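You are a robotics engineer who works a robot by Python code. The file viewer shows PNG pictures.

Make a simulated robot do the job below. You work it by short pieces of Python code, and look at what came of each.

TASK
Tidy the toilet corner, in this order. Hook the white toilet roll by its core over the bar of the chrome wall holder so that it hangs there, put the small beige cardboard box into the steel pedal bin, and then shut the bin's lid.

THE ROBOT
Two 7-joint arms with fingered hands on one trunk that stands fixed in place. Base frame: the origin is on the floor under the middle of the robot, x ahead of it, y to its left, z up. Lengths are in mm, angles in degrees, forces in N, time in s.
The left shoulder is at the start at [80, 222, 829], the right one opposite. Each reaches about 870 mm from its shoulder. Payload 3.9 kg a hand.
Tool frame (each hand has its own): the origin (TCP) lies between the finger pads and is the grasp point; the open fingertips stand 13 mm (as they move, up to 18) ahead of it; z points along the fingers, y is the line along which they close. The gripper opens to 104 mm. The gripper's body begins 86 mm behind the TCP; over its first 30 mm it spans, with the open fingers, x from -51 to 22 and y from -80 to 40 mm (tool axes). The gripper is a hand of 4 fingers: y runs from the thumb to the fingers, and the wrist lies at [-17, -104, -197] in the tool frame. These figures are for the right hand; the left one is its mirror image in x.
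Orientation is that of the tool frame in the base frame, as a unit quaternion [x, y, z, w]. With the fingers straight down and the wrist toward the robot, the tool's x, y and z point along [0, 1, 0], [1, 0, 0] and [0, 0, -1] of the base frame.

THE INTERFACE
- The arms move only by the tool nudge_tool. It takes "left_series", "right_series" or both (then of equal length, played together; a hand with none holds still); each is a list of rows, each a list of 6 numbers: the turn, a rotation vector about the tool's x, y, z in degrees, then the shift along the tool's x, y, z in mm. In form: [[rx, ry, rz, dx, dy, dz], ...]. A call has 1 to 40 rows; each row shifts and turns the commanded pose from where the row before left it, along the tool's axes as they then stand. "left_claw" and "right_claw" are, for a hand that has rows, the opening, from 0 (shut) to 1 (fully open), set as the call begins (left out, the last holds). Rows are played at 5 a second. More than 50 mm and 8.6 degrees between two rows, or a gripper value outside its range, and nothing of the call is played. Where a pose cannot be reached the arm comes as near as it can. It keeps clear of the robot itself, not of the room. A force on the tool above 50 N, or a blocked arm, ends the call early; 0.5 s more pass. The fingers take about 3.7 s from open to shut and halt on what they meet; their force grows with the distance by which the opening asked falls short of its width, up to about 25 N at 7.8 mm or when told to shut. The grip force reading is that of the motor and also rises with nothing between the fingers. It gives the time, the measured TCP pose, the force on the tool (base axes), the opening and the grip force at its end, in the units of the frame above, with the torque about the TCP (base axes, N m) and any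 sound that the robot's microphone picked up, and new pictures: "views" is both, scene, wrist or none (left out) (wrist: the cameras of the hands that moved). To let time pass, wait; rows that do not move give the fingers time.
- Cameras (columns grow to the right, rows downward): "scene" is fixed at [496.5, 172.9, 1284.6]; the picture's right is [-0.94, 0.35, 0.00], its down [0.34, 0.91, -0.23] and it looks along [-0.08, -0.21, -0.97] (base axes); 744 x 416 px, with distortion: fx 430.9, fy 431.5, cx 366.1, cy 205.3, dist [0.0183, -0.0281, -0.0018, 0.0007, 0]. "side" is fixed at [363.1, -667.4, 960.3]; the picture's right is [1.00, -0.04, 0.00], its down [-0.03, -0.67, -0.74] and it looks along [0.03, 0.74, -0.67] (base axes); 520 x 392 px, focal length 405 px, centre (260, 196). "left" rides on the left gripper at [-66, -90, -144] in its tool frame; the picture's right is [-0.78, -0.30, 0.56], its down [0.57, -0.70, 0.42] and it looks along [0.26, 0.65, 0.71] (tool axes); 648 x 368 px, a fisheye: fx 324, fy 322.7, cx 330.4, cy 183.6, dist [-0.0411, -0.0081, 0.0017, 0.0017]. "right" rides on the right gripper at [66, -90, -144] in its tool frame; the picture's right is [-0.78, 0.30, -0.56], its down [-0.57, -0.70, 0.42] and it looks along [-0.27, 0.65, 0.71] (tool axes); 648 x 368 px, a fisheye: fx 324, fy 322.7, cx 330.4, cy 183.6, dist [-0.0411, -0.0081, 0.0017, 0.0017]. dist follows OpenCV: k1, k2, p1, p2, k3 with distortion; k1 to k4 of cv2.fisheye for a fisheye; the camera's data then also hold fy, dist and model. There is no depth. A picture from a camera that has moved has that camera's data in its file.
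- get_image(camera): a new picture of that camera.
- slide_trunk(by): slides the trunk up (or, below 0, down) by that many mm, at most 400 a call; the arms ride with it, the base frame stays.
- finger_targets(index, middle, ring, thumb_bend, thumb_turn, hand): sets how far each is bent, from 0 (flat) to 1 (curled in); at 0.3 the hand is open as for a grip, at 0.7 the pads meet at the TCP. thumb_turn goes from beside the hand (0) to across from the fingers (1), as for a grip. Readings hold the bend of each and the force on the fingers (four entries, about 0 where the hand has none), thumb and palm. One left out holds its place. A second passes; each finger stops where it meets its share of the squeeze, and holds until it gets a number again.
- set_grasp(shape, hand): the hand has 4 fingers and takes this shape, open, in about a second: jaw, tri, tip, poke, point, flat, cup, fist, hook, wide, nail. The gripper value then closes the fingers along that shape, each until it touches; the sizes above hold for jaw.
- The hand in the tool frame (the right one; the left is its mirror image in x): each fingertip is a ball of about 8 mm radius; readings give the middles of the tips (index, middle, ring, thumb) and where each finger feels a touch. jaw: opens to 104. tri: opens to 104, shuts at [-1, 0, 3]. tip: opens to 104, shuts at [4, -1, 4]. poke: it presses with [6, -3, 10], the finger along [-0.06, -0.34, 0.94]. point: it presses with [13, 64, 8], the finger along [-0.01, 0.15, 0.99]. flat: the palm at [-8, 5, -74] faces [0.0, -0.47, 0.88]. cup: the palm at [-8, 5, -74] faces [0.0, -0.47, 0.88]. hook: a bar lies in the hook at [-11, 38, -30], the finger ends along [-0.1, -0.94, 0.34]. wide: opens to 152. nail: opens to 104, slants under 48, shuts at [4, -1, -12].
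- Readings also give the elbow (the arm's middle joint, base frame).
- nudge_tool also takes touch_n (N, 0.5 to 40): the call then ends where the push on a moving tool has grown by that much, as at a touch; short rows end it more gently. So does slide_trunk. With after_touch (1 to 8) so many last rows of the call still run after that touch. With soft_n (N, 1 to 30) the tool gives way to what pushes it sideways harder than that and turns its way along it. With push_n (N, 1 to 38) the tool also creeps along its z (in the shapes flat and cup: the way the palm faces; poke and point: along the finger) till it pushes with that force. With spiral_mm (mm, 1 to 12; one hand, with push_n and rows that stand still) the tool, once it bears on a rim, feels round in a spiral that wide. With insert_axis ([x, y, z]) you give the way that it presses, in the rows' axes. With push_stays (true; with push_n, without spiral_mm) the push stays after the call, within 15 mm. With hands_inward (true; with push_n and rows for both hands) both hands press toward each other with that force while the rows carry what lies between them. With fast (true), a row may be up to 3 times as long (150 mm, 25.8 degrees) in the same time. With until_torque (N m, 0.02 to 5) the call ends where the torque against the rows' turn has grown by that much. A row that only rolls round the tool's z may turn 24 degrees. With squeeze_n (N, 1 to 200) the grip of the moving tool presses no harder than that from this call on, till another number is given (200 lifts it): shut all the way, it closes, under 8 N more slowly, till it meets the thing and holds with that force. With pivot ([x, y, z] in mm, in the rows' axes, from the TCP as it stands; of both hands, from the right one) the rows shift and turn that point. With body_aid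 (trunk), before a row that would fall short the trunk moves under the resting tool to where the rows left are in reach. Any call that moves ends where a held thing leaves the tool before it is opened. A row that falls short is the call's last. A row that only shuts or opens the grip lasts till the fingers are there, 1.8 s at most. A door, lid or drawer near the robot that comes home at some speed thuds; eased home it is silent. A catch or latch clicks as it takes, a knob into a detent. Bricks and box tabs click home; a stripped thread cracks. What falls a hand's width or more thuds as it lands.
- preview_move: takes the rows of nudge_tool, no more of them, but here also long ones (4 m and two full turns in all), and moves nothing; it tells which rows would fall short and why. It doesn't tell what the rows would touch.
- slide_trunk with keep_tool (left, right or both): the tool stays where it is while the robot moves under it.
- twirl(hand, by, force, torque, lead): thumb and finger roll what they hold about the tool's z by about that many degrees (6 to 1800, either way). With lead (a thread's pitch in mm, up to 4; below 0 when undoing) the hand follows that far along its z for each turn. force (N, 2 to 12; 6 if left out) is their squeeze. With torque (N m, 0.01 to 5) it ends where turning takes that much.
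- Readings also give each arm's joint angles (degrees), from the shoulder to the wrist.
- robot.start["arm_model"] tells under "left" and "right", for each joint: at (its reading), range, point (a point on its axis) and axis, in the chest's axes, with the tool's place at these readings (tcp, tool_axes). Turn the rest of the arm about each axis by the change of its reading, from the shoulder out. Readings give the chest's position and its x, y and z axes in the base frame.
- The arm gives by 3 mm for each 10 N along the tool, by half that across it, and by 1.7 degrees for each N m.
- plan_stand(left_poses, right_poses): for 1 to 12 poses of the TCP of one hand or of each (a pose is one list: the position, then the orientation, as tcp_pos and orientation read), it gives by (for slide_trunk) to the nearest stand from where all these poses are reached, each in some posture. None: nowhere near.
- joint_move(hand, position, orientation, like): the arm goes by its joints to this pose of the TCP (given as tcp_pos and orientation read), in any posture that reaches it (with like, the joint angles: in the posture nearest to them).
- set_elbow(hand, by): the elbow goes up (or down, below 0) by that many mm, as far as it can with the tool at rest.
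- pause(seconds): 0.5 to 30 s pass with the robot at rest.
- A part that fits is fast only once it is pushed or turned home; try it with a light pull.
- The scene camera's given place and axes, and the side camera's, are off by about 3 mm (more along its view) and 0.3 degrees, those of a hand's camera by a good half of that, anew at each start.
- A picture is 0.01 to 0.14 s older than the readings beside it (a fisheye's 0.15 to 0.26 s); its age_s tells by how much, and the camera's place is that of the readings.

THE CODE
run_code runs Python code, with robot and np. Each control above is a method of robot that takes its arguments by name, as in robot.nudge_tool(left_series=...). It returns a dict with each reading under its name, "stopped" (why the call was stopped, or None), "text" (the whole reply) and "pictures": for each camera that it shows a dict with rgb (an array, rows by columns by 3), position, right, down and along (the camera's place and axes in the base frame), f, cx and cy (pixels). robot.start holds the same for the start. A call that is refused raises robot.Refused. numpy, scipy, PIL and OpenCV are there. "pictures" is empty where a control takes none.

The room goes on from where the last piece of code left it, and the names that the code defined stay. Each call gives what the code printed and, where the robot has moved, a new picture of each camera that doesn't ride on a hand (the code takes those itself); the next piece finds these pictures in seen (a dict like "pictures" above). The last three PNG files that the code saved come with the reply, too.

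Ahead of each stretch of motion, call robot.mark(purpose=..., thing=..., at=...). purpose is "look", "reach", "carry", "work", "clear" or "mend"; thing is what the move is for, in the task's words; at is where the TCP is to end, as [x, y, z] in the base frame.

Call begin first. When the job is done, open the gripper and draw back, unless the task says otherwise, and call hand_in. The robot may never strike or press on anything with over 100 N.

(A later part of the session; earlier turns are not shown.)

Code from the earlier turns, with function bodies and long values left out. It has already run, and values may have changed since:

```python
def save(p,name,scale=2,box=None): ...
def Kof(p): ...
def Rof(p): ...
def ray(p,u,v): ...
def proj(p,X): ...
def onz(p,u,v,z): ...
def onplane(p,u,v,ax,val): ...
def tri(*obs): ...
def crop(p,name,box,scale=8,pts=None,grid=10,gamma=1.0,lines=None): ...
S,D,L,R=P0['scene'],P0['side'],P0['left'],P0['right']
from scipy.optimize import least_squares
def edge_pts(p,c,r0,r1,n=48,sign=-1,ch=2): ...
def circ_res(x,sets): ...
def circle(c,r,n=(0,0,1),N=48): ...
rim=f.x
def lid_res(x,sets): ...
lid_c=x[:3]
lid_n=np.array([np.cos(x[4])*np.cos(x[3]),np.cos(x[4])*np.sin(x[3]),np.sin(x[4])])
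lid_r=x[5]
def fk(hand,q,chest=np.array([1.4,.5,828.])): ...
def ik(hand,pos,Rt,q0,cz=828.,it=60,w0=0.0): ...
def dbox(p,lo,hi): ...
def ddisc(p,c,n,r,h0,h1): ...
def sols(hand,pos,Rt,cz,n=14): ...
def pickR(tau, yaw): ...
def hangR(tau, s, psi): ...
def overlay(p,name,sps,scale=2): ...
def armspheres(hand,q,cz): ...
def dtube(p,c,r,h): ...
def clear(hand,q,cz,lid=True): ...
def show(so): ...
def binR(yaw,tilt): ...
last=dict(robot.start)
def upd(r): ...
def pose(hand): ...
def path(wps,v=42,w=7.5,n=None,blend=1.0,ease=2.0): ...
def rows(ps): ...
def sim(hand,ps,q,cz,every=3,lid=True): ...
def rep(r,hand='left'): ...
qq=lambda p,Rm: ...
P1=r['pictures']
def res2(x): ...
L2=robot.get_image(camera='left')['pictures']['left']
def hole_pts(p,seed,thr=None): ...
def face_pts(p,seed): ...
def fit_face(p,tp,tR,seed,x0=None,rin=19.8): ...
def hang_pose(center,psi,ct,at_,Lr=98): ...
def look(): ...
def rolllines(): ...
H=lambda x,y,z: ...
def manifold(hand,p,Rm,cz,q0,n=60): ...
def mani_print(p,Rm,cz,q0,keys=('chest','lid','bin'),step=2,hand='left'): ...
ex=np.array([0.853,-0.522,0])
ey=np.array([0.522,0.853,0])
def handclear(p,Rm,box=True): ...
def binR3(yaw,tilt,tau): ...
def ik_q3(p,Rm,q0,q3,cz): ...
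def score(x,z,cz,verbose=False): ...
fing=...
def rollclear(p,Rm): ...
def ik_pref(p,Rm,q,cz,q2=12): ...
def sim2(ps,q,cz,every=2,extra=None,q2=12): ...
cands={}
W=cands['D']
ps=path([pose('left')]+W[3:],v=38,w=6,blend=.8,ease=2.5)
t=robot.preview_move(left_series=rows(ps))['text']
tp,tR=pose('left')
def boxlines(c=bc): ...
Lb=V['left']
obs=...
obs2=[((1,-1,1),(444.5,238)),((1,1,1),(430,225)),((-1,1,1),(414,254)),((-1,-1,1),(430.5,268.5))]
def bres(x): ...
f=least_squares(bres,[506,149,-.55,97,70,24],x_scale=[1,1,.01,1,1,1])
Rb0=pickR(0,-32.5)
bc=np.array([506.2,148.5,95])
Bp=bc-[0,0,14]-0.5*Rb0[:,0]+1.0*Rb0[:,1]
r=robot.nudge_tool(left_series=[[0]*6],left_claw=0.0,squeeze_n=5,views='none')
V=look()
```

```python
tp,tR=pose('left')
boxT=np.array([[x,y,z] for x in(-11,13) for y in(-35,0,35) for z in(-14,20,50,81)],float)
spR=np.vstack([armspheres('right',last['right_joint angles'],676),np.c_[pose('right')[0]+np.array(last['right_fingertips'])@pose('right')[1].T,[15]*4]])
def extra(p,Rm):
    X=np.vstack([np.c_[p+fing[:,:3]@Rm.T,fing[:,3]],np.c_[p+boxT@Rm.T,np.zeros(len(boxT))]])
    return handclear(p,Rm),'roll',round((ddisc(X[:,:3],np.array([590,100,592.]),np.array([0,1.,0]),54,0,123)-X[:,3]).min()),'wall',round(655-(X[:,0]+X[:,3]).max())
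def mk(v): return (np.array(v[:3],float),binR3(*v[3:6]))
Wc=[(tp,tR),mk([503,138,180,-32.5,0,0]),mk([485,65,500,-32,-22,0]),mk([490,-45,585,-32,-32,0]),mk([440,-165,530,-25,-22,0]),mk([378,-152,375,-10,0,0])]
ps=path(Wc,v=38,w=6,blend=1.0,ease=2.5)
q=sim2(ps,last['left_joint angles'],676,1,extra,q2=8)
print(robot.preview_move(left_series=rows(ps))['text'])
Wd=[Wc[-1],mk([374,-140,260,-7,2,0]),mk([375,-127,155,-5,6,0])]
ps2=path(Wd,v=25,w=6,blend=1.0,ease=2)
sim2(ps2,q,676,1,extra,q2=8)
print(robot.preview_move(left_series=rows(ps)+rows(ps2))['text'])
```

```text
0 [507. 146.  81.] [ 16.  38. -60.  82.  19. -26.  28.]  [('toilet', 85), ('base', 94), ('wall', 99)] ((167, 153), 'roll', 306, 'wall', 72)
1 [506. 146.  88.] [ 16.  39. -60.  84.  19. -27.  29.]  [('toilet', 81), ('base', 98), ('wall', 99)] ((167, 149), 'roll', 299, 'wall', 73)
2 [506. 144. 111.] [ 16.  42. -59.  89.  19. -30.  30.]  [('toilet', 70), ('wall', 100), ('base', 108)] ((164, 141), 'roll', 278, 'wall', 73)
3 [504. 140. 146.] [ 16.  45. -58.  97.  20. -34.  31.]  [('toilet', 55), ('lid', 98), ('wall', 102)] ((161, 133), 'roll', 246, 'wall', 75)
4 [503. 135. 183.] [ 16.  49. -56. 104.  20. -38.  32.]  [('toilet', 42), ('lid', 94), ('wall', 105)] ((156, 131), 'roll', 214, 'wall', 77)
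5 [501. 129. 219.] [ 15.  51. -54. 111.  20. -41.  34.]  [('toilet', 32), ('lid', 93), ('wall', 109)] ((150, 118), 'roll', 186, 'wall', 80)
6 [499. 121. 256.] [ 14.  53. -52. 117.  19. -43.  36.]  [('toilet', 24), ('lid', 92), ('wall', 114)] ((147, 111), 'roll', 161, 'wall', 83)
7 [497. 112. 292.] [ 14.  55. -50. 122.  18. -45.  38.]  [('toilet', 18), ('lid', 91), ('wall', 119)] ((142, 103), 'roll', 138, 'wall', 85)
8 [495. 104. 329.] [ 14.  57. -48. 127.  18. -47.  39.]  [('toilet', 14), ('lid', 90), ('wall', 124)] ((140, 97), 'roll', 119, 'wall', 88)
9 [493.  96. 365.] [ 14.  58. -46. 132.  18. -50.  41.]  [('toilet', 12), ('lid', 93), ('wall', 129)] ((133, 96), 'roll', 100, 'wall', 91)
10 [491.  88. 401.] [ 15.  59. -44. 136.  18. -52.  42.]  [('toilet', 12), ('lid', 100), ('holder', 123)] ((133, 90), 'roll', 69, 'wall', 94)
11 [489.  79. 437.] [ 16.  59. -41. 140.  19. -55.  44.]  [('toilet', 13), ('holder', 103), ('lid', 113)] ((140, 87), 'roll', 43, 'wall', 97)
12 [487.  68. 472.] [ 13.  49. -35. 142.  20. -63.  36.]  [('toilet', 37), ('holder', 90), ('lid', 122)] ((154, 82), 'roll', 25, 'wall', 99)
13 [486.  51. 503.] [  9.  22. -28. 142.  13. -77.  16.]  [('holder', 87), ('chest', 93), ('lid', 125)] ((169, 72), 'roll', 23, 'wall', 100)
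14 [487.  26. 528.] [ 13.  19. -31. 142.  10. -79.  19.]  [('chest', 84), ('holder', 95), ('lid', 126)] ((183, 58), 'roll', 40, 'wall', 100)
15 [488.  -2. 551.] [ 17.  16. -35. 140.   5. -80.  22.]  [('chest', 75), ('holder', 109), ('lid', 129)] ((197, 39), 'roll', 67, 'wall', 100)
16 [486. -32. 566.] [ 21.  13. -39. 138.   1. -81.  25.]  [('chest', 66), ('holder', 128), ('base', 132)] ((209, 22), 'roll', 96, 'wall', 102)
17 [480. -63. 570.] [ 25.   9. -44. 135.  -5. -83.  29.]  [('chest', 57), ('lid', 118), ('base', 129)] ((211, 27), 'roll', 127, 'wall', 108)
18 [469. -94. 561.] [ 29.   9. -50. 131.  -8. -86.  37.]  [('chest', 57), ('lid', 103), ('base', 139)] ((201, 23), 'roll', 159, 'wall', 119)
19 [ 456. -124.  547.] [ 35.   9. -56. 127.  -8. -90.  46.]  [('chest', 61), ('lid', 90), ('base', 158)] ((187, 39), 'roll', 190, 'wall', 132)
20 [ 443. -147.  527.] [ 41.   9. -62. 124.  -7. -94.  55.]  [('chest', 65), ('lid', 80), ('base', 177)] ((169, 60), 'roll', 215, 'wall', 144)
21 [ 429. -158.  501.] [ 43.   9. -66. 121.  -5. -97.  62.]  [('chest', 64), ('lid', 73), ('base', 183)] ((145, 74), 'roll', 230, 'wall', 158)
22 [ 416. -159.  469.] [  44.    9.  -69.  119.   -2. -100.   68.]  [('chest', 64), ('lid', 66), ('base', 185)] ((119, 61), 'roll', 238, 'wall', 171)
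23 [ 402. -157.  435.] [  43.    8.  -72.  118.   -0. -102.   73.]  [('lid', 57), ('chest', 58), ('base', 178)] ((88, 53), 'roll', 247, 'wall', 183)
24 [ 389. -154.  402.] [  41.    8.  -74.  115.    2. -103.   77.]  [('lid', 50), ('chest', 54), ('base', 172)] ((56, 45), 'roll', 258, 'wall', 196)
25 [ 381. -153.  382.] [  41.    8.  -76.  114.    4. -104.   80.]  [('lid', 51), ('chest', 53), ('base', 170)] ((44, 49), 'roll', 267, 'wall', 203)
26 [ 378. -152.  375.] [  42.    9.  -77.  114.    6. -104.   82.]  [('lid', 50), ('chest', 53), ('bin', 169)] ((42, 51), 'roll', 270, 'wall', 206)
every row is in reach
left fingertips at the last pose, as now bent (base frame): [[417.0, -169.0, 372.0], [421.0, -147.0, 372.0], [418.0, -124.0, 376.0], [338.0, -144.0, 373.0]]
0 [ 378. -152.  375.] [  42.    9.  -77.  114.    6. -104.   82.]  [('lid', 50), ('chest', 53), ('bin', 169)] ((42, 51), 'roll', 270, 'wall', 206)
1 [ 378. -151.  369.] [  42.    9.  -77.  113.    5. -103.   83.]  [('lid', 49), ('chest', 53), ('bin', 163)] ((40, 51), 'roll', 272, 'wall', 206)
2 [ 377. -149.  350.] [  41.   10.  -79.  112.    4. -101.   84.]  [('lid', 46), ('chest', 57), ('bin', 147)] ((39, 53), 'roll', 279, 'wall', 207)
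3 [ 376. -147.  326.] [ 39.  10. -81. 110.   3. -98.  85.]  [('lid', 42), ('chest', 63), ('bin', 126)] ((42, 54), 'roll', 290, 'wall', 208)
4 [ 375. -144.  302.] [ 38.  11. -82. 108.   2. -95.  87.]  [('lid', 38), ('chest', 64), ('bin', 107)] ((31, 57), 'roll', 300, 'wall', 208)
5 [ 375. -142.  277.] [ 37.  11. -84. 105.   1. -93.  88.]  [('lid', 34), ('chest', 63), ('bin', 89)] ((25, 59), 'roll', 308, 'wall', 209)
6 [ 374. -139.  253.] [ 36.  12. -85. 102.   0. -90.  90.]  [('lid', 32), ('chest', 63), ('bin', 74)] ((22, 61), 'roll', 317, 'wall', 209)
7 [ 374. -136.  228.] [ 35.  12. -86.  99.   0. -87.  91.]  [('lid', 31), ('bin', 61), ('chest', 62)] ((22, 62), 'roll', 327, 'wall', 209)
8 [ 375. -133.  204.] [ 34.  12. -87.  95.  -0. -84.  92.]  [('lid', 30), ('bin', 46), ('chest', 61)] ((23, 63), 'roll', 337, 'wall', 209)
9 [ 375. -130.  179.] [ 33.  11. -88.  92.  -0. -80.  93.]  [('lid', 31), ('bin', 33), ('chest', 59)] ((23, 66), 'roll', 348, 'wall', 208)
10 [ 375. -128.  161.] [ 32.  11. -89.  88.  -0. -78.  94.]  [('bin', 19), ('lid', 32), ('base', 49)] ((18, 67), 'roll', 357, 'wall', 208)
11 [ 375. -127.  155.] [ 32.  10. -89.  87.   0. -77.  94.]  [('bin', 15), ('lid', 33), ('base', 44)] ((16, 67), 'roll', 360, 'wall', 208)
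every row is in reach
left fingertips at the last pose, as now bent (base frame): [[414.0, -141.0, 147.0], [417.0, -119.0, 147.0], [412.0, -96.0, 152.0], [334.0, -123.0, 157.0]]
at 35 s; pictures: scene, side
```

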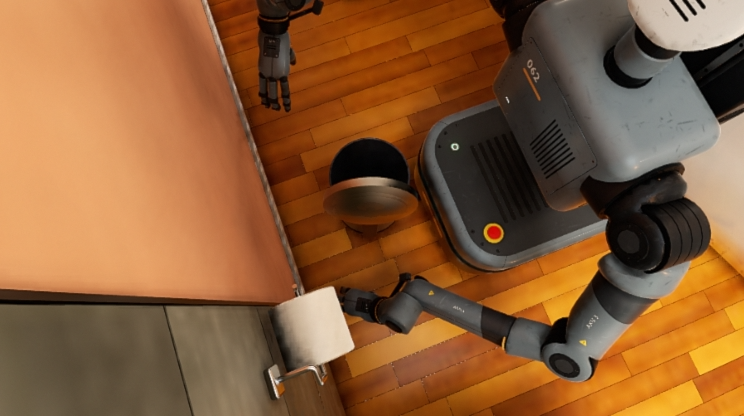

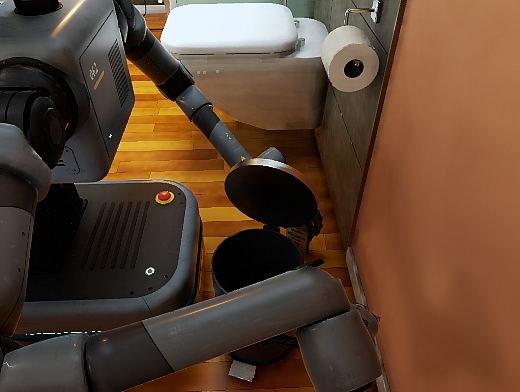

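```python
Wc=[(tp,tR),mk([506,134,180,-32.5,0,0]),mk([505,45,480,-32,-18,0]),mk([515,-55,588,-32,-30,0]),mk([455,-175,535,-25,-22,0]),mk([378,-152,370,-10,-2,0])]
ps=path(Wc,v=38,w=6,blend=1.0,ease=2.5)
q=sim2(ps,last['left_joint angles'],676,1,extra,q2=8)
ex_=[extra(*x) for x in ps];m=min(min(min(e[0]),e[2],e[4]) for e in ex_);print(m)
t=robot.preview_move(left_series=rows(ps))['text'];print(t)
assert t.startswith('every row') and m>=25
robot.mark(purpose='carry',thing='small beige cardboard box',at=[375.,-127.,160.])
r=robot.nudge_tool(left_series=rows(ps),views='none');rep(r)
V=look();tp,tR=pose('left');print(clear('left',last['left_joint angles'],last['chest position'][2]))
binl=[circle(rim[:3],rim[3]),circle(lid_c,lid_r,lid_n)]
crop(V['left'],'a.png',(0,0,648,368),2,grid=50,gamma=.6,lines=binl)
crop(V['right'],'b.png',(0,0,648,368),2,grid=50,gamma=.6,lines=binl)
overlay(V['side'],'c.png',armspheres('left',last['left_joint angles'],last['chest position'][2]),3)
```

```text
0 [507. 146.  81.] [ 16.  38. -60.  82.  19. -26.  28.]  [('toilet', 85), ('base', 94), ('wall', 99)] ((167, 153), 'roll', 306, 'wall', 72)
1 [507. 145.  88.] [ 16.  39. -60.  84.  19. -27.  29.]  [('toilet', 81), ('base', 98), ('wall', 99)] ((166, 149), 'roll', 298, 'wall', 72)
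2 [506. 143. 111.] [ 16.  41. -59.  89.  19. -30.  30.]  [('toilet', 71), ('wall', 99), ('lid', 107)] ((164, 140), 'roll', 277, 'wall', 72)
3 [506. 138. 147.] [ 16.  45. -58.  96.  20. -35.  31.]  [('toilet', 57), ('lid', 95), ('wall', 100)] ((160, 131), 'roll', 244, 'wall', 73)
4 [506. 131. 184.] [ 16.  48. -56. 103.  20. -39.  32.]  [('toilet', 46), ('lid', 90), ('wall', 101)] ((154, 128), 'roll', 212, 'wall', 73)
5 [506. 122. 220.] [ 16.  50. -55. 110.  20. -42.  34.]  [('toilet', 37), ('lid', 89), ('wall', 103)] ((147, 114), 'roll', 182, 'wall', 74)
6 [506. 111. 257.] [ 16.  52. -53. 115.  20. -45.  36.]  [('toilet', 32), ('lid', 86), ('wall', 106)] ((144, 106), 'roll', 155, 'wall', 75)
7 [506. 101. 293.] [ 17.  53. -51. 120.  20. -48.  37.]  [('toilet', 28), ('lid', 83), ('wall', 109)] ((138, 97), 'roll', 130, 'wall', 76)
8 [506.  90. 329.] [ 18.  53. -49. 125.  20. -51.  39.]  [('toilet', 25), ('lid', 80), ('wall', 112)] ((134, 89), 'roll', 108, 'wall', 77)
9 [505.  79. 365.] [ 19.  54. -48. 129.  20. -53.  40.]  [('toilet', 25), ('lid', 79), ('wall', 114)] ((126, 84), 'roll', 90, 'wall', 78)
10 [505.  68. 401.] [ 21.  54. -46. 132.  21. -57.  42.]  [('toilet', 26), ('lid', 84), ('holder', 113)] ((123, 80), 'roll', 62, 'wall', 79)
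11 [505.  57. 437.] [ 23.  53. -45. 135.  21. -60.  43.]  [('toilet', 30), ('holder', 90), ('lid', 96)] ((131, 73), 'roll', 35, 'wall', 80)
12 [506.  42. 471.] [ 26.  52. -44. 137.  22. -63.  45.]  [('toilet', 37), ('holder', 76), ('lid', 108)] ((146, 67), 'roll', 25, 'wall', 80)
13 [507.  22. 502.] [ 30.  49. -44. 138.  21. -66.  46.]  [('toilet', 50), ('holder', 76), ('lid', 112)] ((163, 57), 'roll', 37, 'wall', 79)
14 [510.  -2. 530.] [ 35.  45. -45. 137.  18. -69.  48.]  [('toilet', 69), ('holder', 88), ('lid', 121)] ((182, 44), 'roll', 59, 'wall', 77)
15 [511. -28. 555.] [ 39.  41. -47. 136.  16. -72.  50.]  [('toilet', 91), ('holder', 106), ('wall', 127)] ((202, 31), 'roll', 85, 'wall', 77)
16 [508. -55. 571.] [ 43.  36. -50. 134.  13. -75.  53.]  [('toilet', 116), ('holder', 129), ('wall', 132)] ((214, 40), 'roll', 113, 'wall', 80)
17 [499. -85. 571.] [ 47.  31. -54. 132.   9. -79.  56.]  [('chest', 123), ('lid', 133), ('wall', 142)] ((212, 44), 'roll', 143, 'wall', 89)
18 [ 484. -115.  561.] [ 50.  25. -58. 128.   6. -84.  60.]  [('chest', 111), ('lid', 117), ('wall', 155)] ((200, 41), 'roll', 175, 'wall', 103)
19 [ 469. -143.  545.] [ 52.  19. -62. 125.   4. -89.  63.]  [('chest', 98), ('lid', 99), ('wall', 169)] ((185, 56), 'roll', 205, 'wall', 119)
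20 [ 453. -162.  524.] [ 52.  15. -66. 121.   3. -93.  67.]  [('lid', 84), ('chest', 88), ('wall', 182)] ((164, 72), 'roll', 226, 'wall', 134)
21 [ 437. -167.  496.] [ 51.  12. -69. 119.   2. -96.  70.]  [('lid', 71), ('chest', 80), ('wall', 194)] ((138, 80), 'roll', 236, 'wall', 150)
22 [ 421. -165.  463.] [ 48.  11. -71. 118.   1. -99.  73.]  [('lid', 63), ('chest', 70), ('wall', 205)] ((111, 65), 'roll', 242, 'wall', 165)
23 [ 406. -160.  429.] [  45.   10.  -74.  117.    1. -101.   76.]  [('lid', 56), ('chest', 60), ('base', 190)] ((82, 53), 'roll', 250, 'wall', 180)
24 [ 391. -156.  397.] [  42.    9.  -76.  115.    1. -102.   79.]  [('lid', 51), ('chest', 53), ('base', 175)] ((51, 47), 'roll', 261, 'wall', 195)
25 [ 381. -153.  377.] [  40.    8.  -77.  114.    1. -102.   80.]  [('chest', 49), ('lid', 52), ('base', 165)] ((40, 50), 'roll', 270, 'wall', 204)
26 [ 378. -152.  370.] [  40.    8.  -78.  113.    1. -103.   81.]  [('chest', 49), ('lid', 51), ('base', 162)] ((38, 52), 'roll', 273, 'wall', 207)
25
every row is in reach
left fingertips at the last pose, as now bent (base frame): [[417.0, -168.0, 369.0], [422.0, -147.0, 369.0], [418.0, -124.0, 372.0], [338.0, -144.0, 367.0]]
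t 40.5 stopped None
   left_tcp_pos [378.7, -150.0, 371.8]
   left_orientation [0.765, 0.644, 0.01, 0.014]
   left_contact_force [-0.1, -0.2, 0.2]
   left_moment [0.0, -0.01, 0.0]
   left_opening 66.4
   left_gripper_force 4.9
   left_shape wide
   left_bend [0.45, 0.44, 0.49, 0.44, 0.99]
   left_finger forces [3.9, 1.6, 0.0, 0.0, 5.5, 0.0]
   left_fingertips [[-11.7, 41.3, 3.9], [11.3, 40.8, 3.9], [33.1, 34.7, 0.0], [0.2, -41.3, 3.6]]
   left_touch [[-9.3, 34.7, 3.8], [11.7, 34.5, 4.7], None, [-0.7, -33.6, 3.4]]
   left_joint angles [39.9, 8.8, -77.5, 113.6, 1.4, -102.6, 81.3]
   left_elbow [270.5, 217.2, 457.5]
   left joints allow a turn about the tool's z of [270.0, -20.0]
   trunk travel left (down, up) [-130.0, 810.0]
   chest position [0.8, -0.6, 675.5]
{'wall': 233, 'floor': 399, 'toilet': 244, 'base': 163, 'chest': 50, 'bin': 165, 'holder': 290, 'lid': 51}
at 40 s; pictures: scene, side, a.png, b.png, c.png
```

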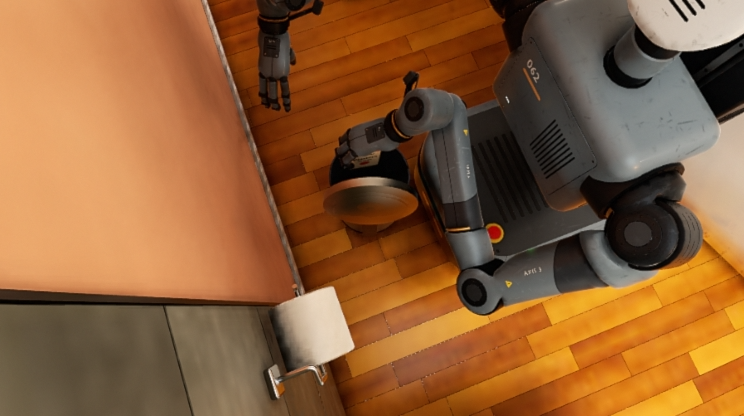

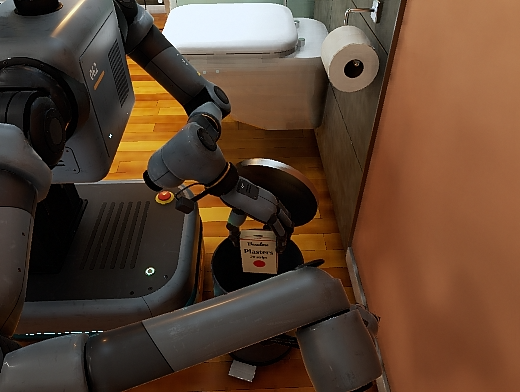

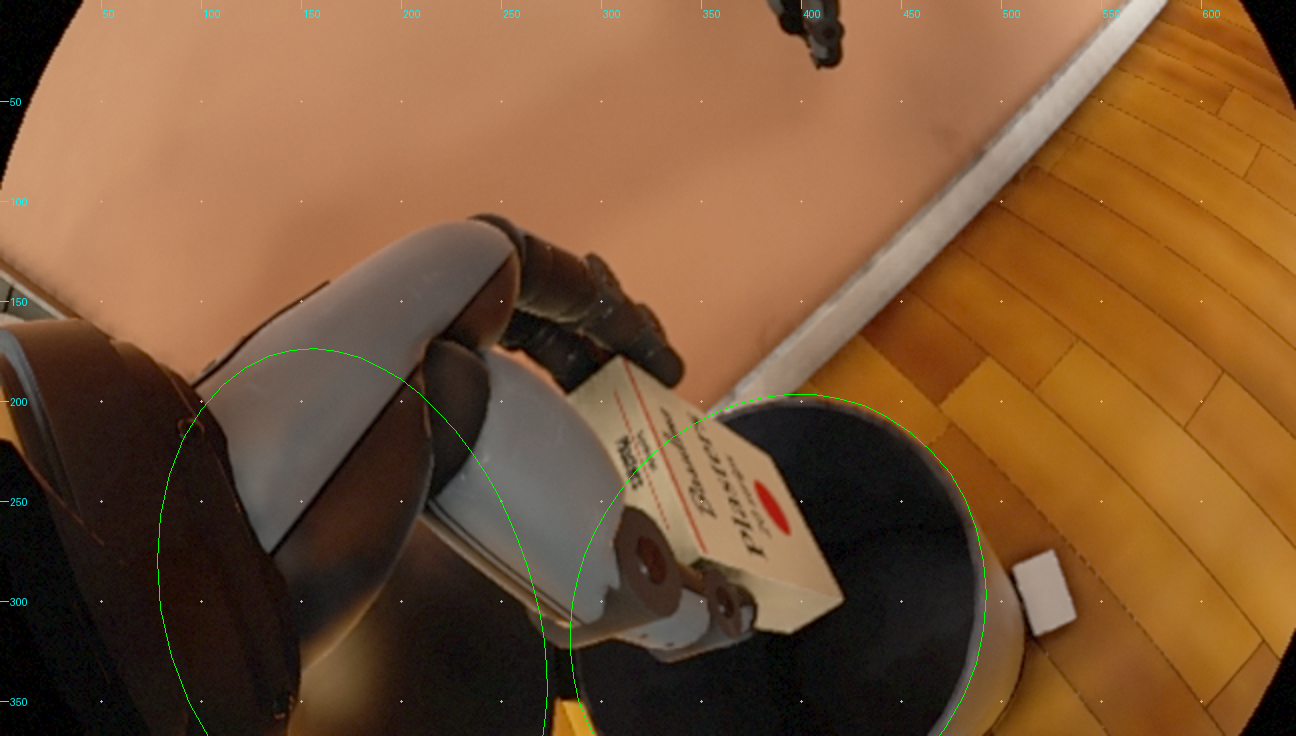

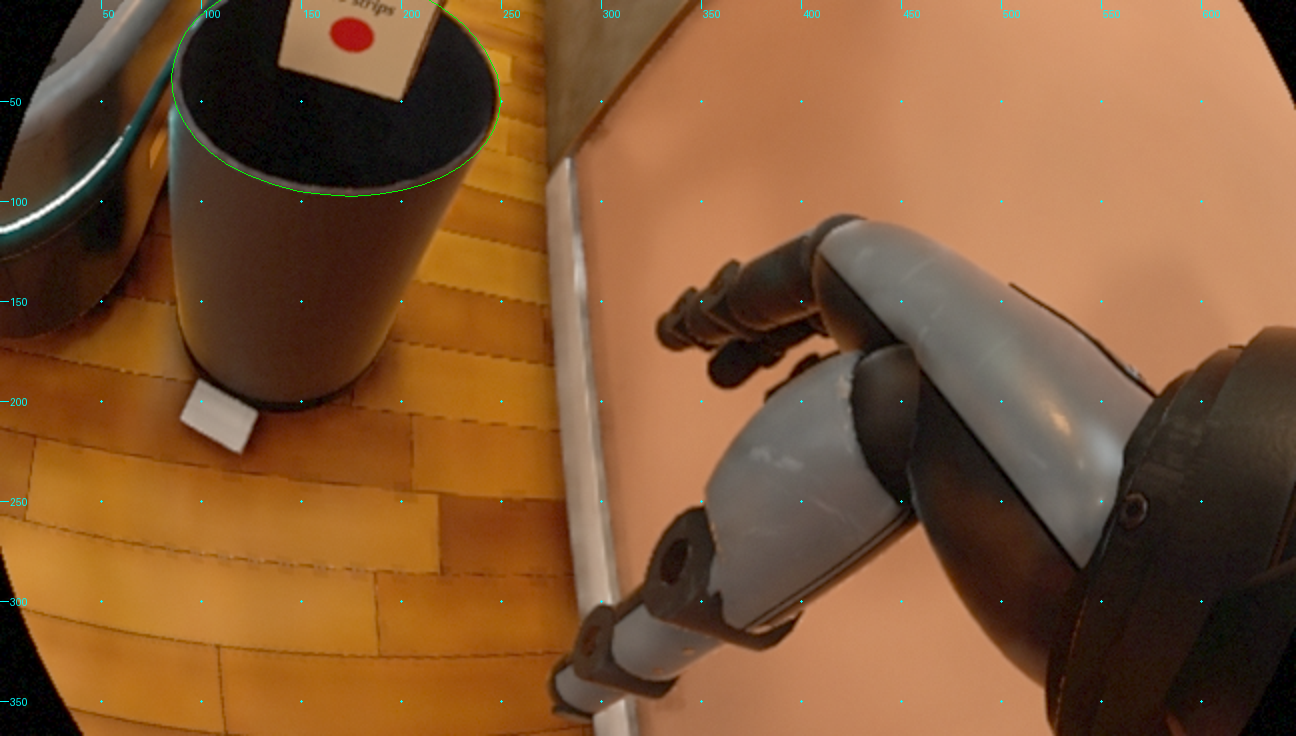

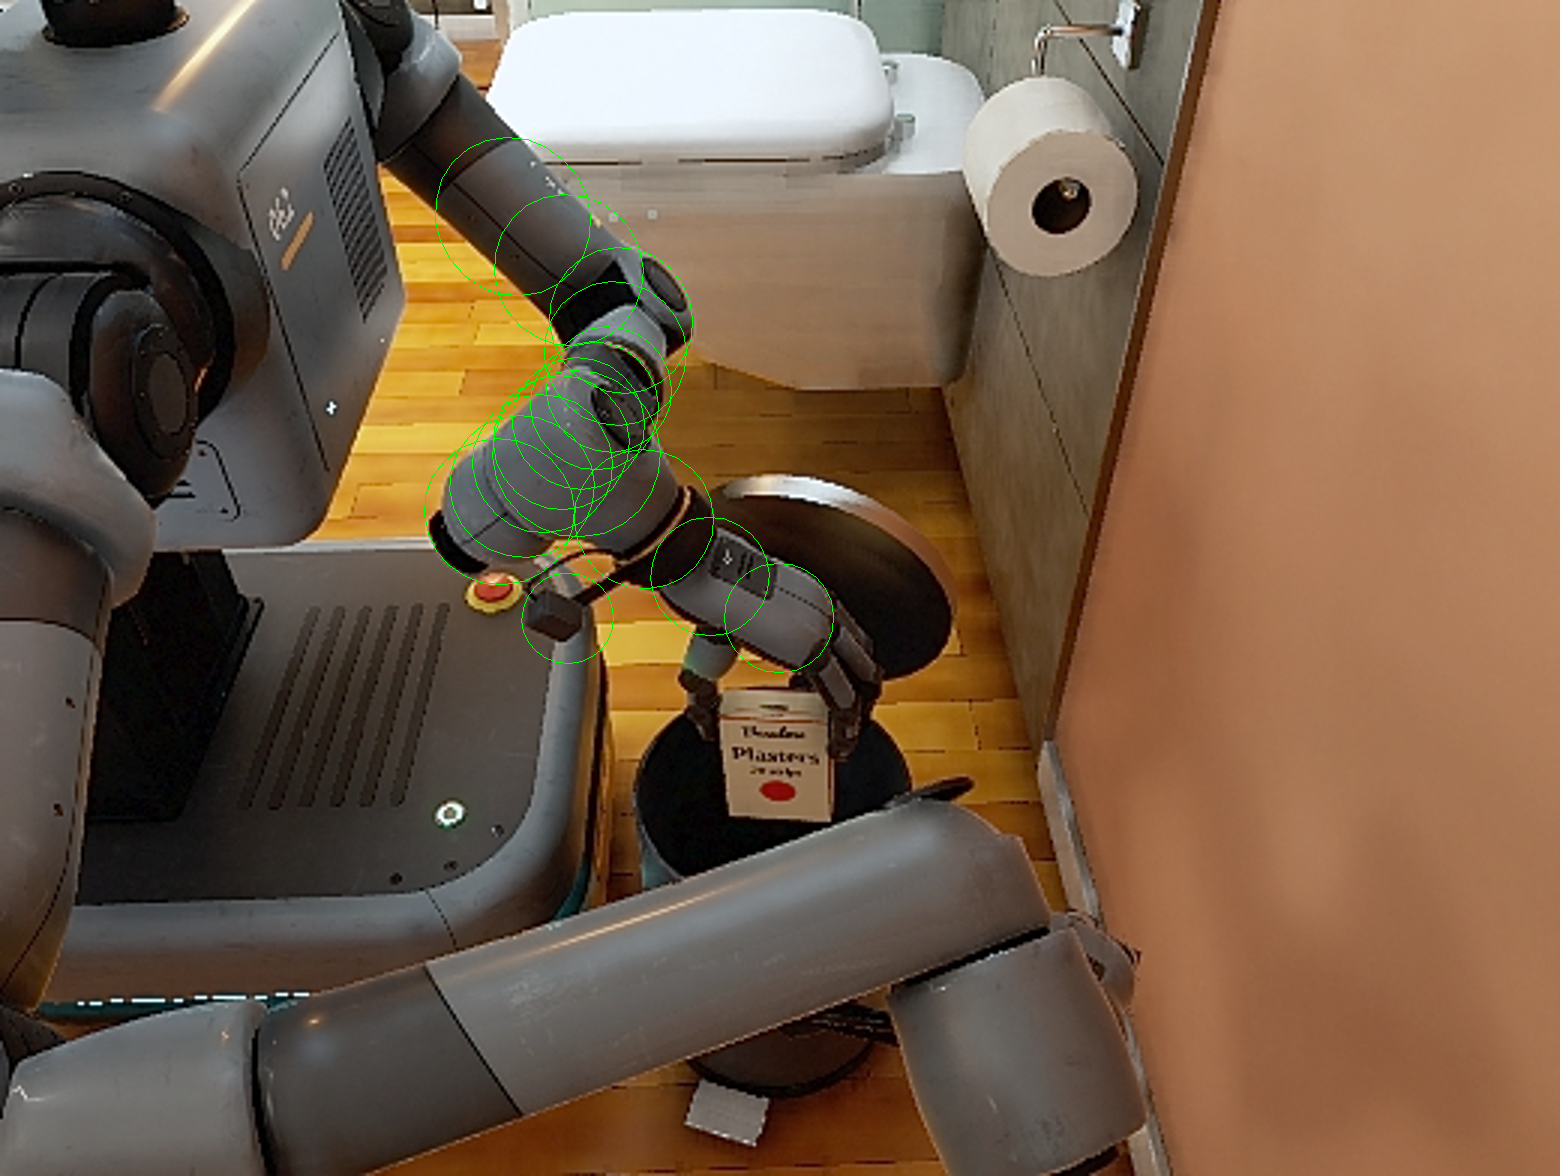

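```python
Wd=[pose('left'),mk([373,-138,260,-7,2,0]),mk([373,-126,157,-5,6,0])]
ps2=path(Wd,v=26,w=6,blend=1.0,ease=2.5)
sim2(ps2,last['left_joint angles'],676,2,extra,q2=8)
t=robot.preview_move(left_series=rows(ps2))['text'];assert t.startswith('every row')
r=robot.nudge_tool(left_series=rows(ps2),views='none');rep(r)
V=look();tp,tR=pose('left');print(clear('left',last['left_joint angles'],last['chest position'][2]),handclear(tp,tR))
crop(V['left'],'a.png',(0,0,648,368),2,grid=50,gamma=.5)
crop(V['right'],'b.png',(0,0,648,368),2,grid=50,gamma=.6,lines=binl)
crop(V['scene'],'c.png',(300,90,500,260),5,gamma=.6)
```

```text
0 [ 379. -150.  372.] [  40.    9.  -78.  114.    1. -103.   81.]  [('chest', 49), ('lid', 52), ('base', 164)] ((40, 49), 'roll', 270, 'wall', 206)
2 [ 378. -148.  352.] [  39.   10.  -79.  112.    1. -101.   83.]  [('lid', 49), ('chest', 54), ('bin', 149)] ((38, 51), 'roll', 278, 'wall', 207)
4 [ 375. -143.  302.] [ 36.  11. -82. 108.  -1. -95.  85.]  [('lid', 41), ('chest', 61), ('bin', 109)] ((33, 55), 'roll', 300, 'wall', 209)
6 [ 373. -137.  252.] [ 34.  11. -84. 102.  -1. -90.  88.]  [('lid', 36), ('chest', 61), ('bin', 76)] ((24, 59), 'roll', 317, 'wall', 211)
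8 [ 373. -131.  201.] [ 32.  11. -86.  95.  -2. -83.  90.]  [('lid', 34), ('bin', 43), ('chest', 59)] ((26, 63), 'roll', 338, 'wall', 210)
10 [ 373. -127.  162.] [ 31.  10. -87.  89.  -2. -78.  92.]  [('bin', 19), ('lid', 37), ('base', 49)] ((17, 66), 'roll', 357, 'wall', 210)
11 [ 373. -126.  157.] [ 30.  10. -88.  88.  -2. -77.  92.]  [('bin', 15), ('lid', 37), ('base', 45)] ((15, 67), 'roll', 360, 'wall', 210)
t 43.2 stopped None
   left_tcp_pos [371.5, -126.9, 154.3]
   left_orientation [0.736, 0.675, -0.034, -0.038]
   left_contact_force [0.2, -0.3, -0.4]
   left_moment [0.0, -0.01, -0.01]
   left_opening 66.4
   left_gripper_force 4.3
   left_shape wide
   left_bend [0.45, 0.44, 0.49, 0.44, 0.99]
   left_finger forces [4.0, 1.4, 0.0, 0.1, 5.5, 0.0]
   left_fingertips [[-11.7, 41.3, 3.9], [11.3, 40.8, 3.9], [33.1, 34.7, 0.0], [0.2, -41.3, 3.6]]
   left_touch [[-9.0, 35.9, 3.8], [11.3, 34.3, 3.9], None, [-0.1, -33.7, 3.3]]
   left_joint angles [30.1, 10.0, -87.6, 87.1, -2.0, -76.9, 92.2]
   left_elbow [223.2, 231.4, 426.5]
   left joints allow a turn about the tool's z of [100.0, -30.0]
   trunk travel left (down, up) [-130.0, 810.0]
   chest position [0.8, -0.7, 675.8]
{'wall': 229, 'floor': 205, 'toilet': 230, 'base': 41, 'chest': 54, 'bin': 12, 'holder': 344, 'lid': 38} (12, 69)
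at 43 s; pictures: scene, side, a.png, b.png, c.png
```

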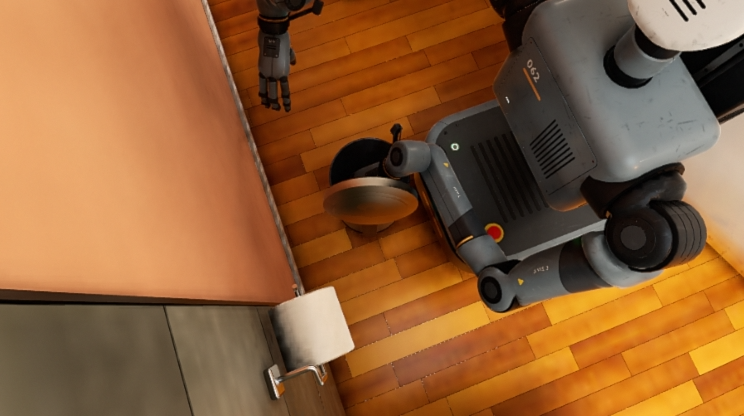

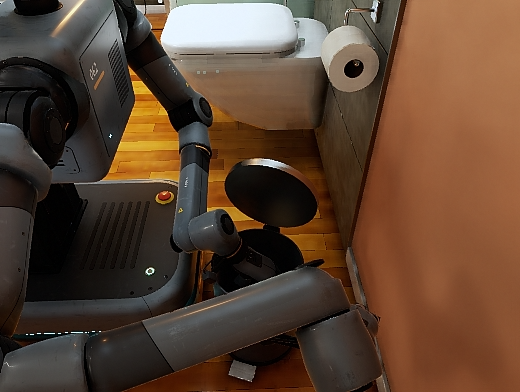

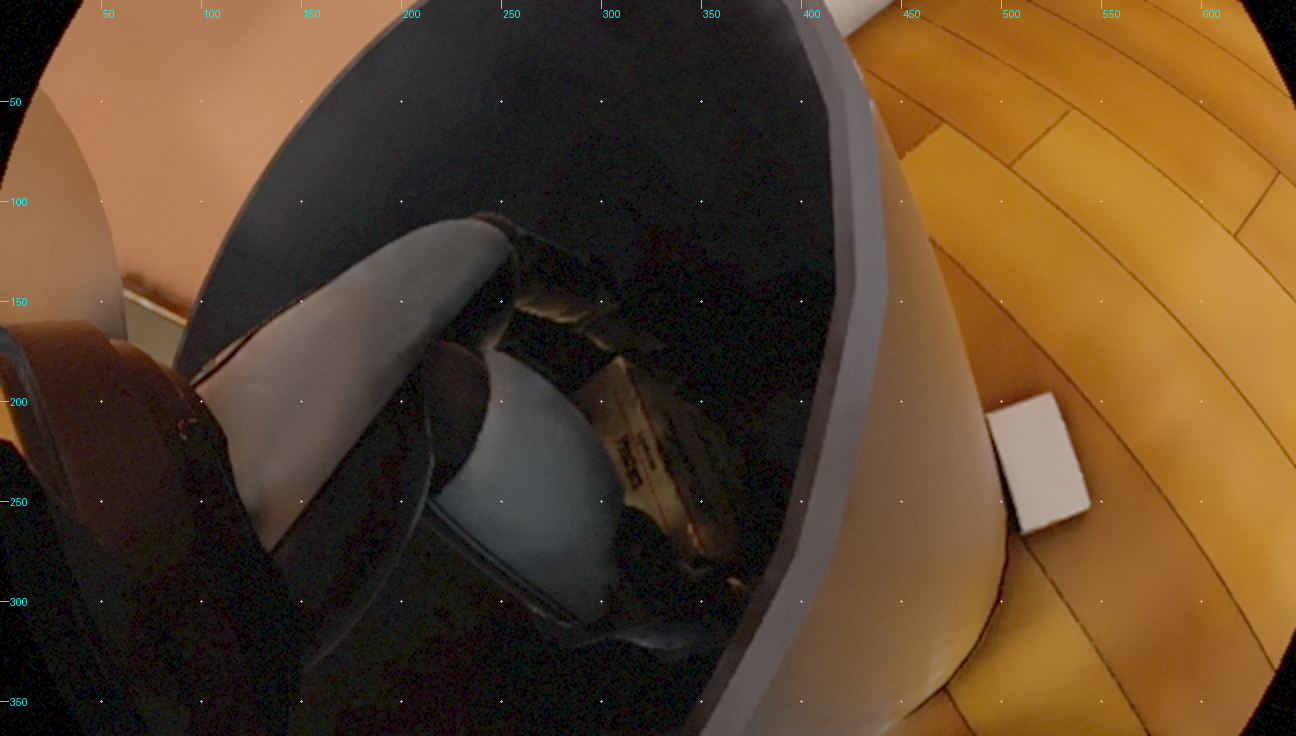

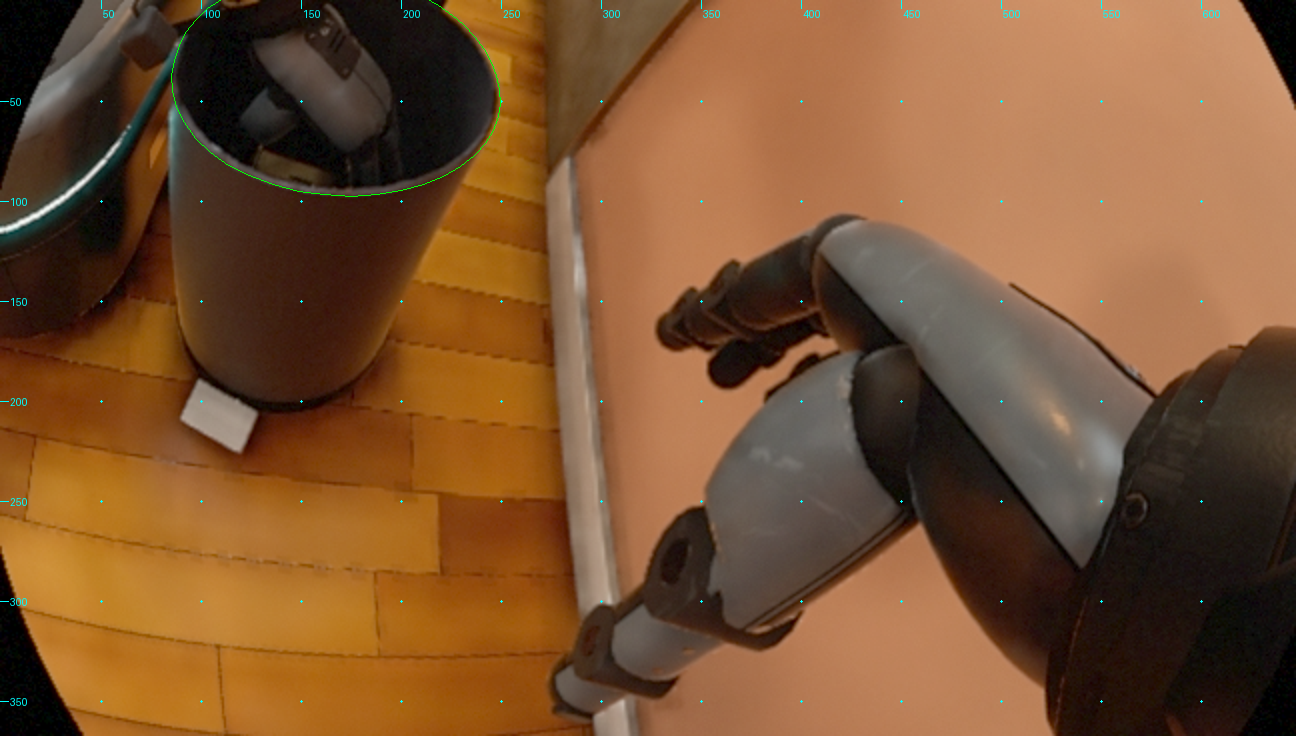

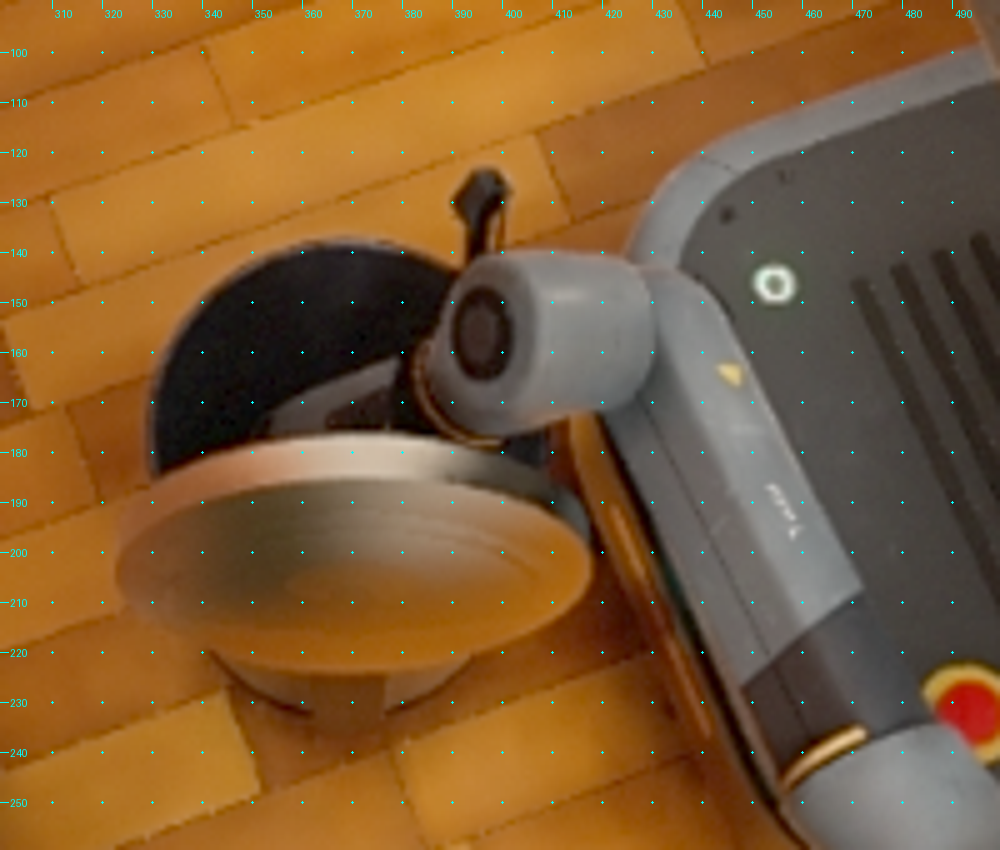

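```python
robot.mark(purpose='clear',thing='small beige cardboard box',at=[385.,-152.,370.])
r=robot.nudge_tool(left_series=[[0]*6],left_claw=0.56,views='none');rep(r)
La=robot.get_image(camera='left')['pictures']['left']
crop(La,'a.png',(0,0,648,368),2,grid=50,gamma=.4)
assert max(r['left_finger forces'])<.6
ps=path([pose('left'),mk([375,-138,260,-7,2,0]),mk([385,-152,370,-12,-3,0])],v=34,w=6,blend=1.0,ease=2)
t=robot.preview_move(left_series=rows(ps))['text'];assert t.startswith('every row')
r=robot.nudge_tool(left_series=rows(ps),views='none');rep(r)
def avg(cam,n=8):
    ps=[robot.get_image(camera=cam)['pictures'][cam] for i in range(n)];p=dict(ps[-1]);p['rgb']=np.mean([x['rgb'] for x in ps],0);return p
crop(avg('left'),'b.png',(0,0,648,368),2,grid=50,gamma=.4)
crop(avg('scene'),'c.png',(300,90,500,260),5,gamma=.4)
```

```text
t 44.4 stopped None
   left_tcp_pos [372.3, -127.8, 156.3]
   left_orientation [0.736, 0.675, -0.034, -0.038]
   left_contact_force [-1.2, 0.3, 0.2]
   left_mean force [0.18, -0.02, -0.05]
   left_moment [0.0, -0.01, -0.02]
   left_opening 85.8
   left_gripper_force 0.0
   left_shape wide
   left_bend [0.37, 0.37, 0.38, 0.37, 0.99]
   left_finger forces [0.0, 0.0, 0.0, 0.0, 0.0, 0.0]
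   left_fingertips [[-10.3, 50.4, 4.0], [10.8, 50.2, 4.2], [34.2, 50.2, 0.1], [0.0, -50.5, 3.5]]
   left_joint angles [30.1, 10.1, -87.5, 87.2, -2.0, -77.0, 92.2]
   left_elbow [224.3, 234.6, 426.0]
   left joints allow a turn about the tool's z of [100.0, -30.0]
   trunk travel left (down, up) [-130.0, 810.0]
   chest position [0.8, -0.6, 675.8]
t 47.2 stopped None
   left_tcp_pos [386.0, -150.2, 369.8]
   left_orientation [0.777, 0.63, 0.014, 0.018]
   left_contact_force [-0.9, -0.7, 0.5]
   left_moment [0.02, -0.04, 0.02]
   left_opening 85.7
   left_gripper_force 0.0
   left_shape wide
   left_bend [0.37, 0.37, 0.38, 0.37, 0.99]
   left_finger forces [0.0, 0.0, 0.1, 0.0, 0.0, 0.0]
   left_fingertips [[-10.3, 50.4, 4.0], [10.8, 50.2, 4.2], [34.2, 50.2, 0.1], [0.0, -50.5, 3.5]]
   left_joint angles [41.1, 10.4, -77.6, 113.7, 2.3, -99.8, 80.3]
   left_elbow [275.7, 223.3, 462.1]
   left joints allow a turn about the tool's z of [260.0, -20.0]
   trunk travel left (down, up) [-130.0, 810.0]
   chest position [0.8, -0.6, 675.6]
at 47 s; pictures: scene, side, a.png, b.png, c.png
```

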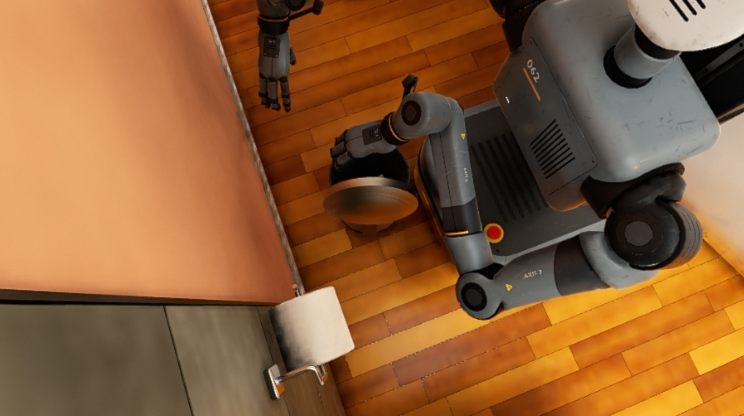

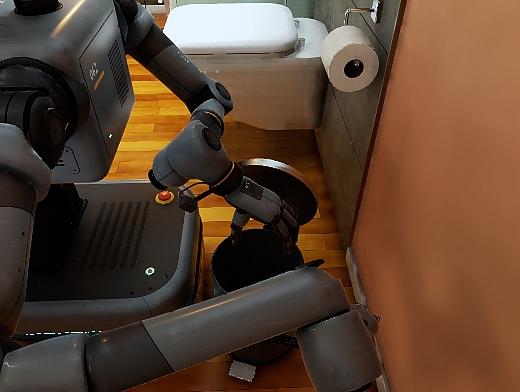

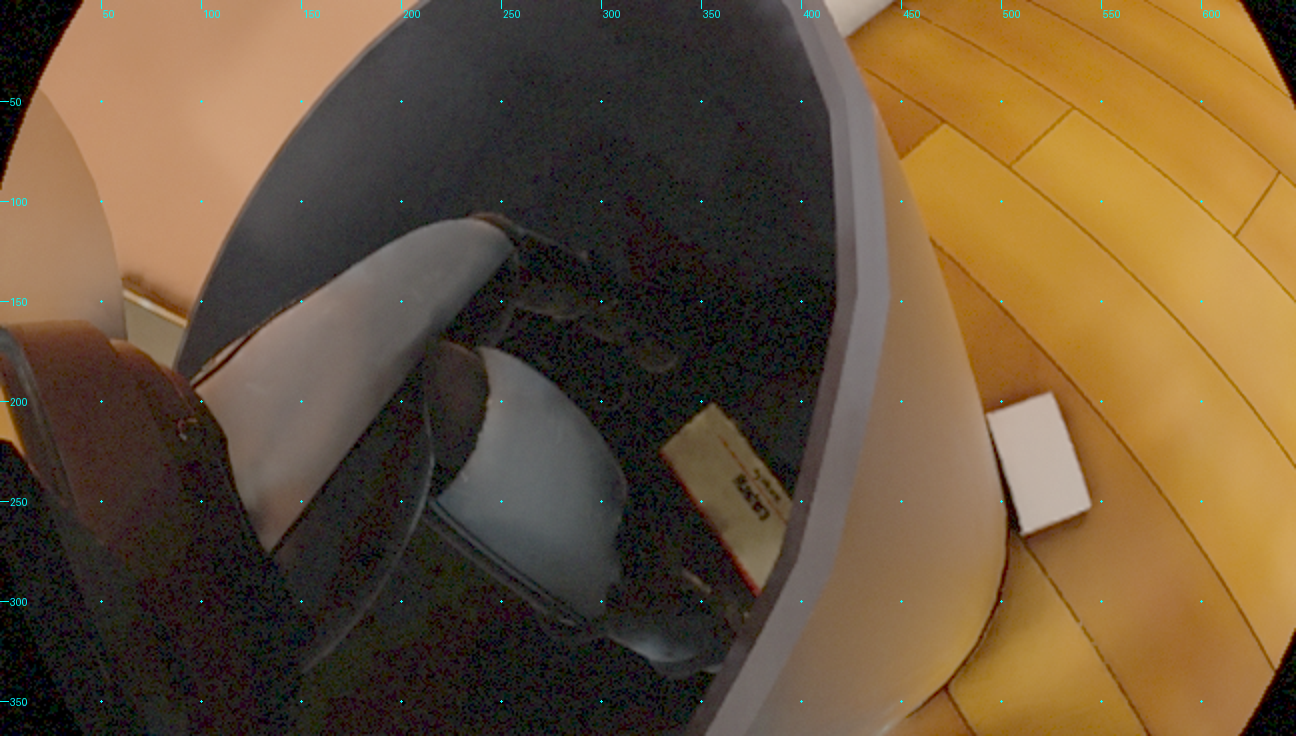

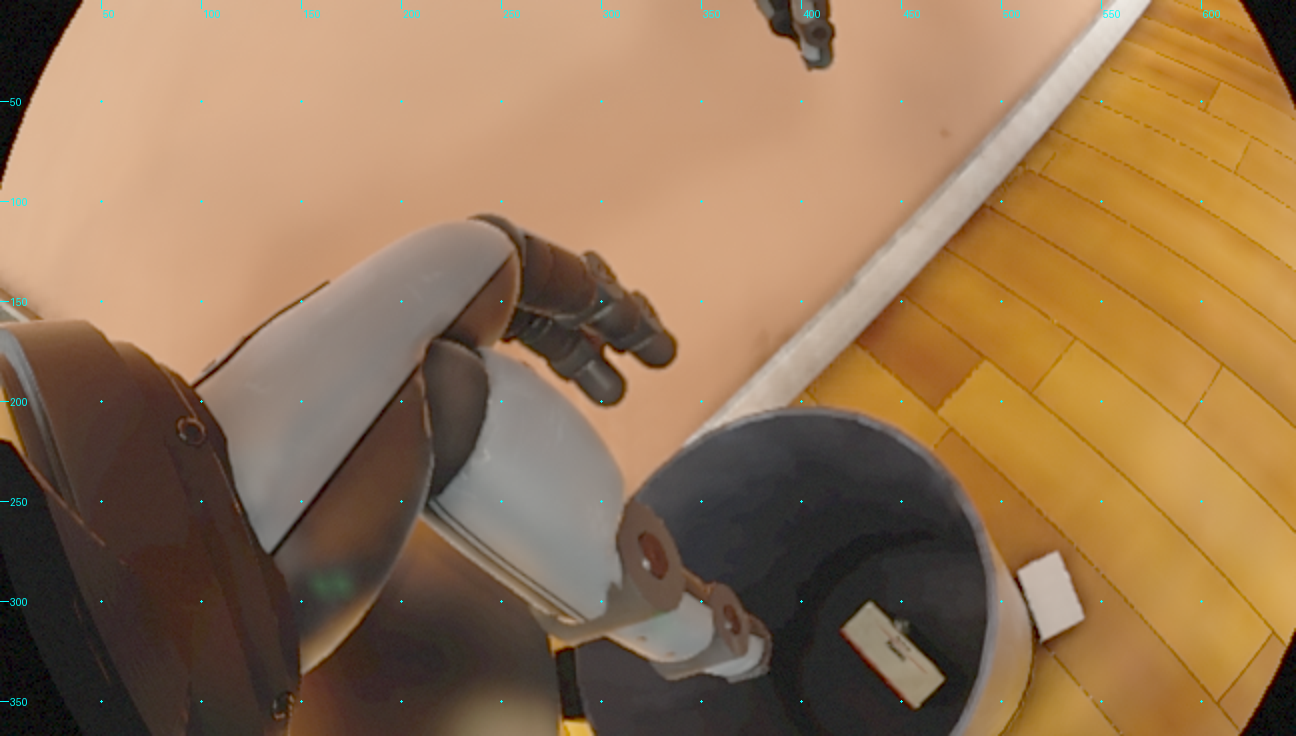

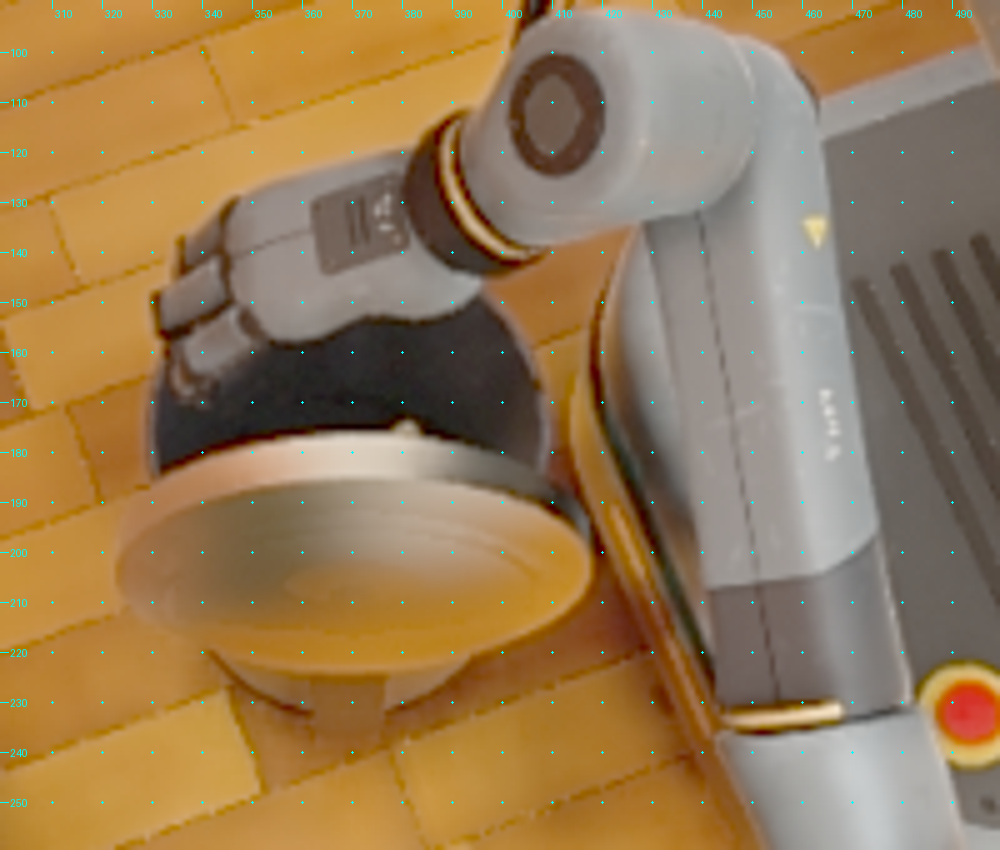

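```python
prof=[(0,101),(20,101),(31,82),(38,50),(41,5)]
ls=[circle(lid_c+h*lid_n,r_,lid_n) for h,r_ in prof]
crop(R,'a.png',(20,280,130,368),10,gamma=.7,lines=ls)
crop(S,'b.png',(310,160,430,245),9,gamma=.6,lines=ls)
crop(P1['right'],'c.png',(125,0,285,110),7,gamma=.45,lines=ls[:2])
```

```text
at 47 s; pictures: a.png, b.png, c.png
```

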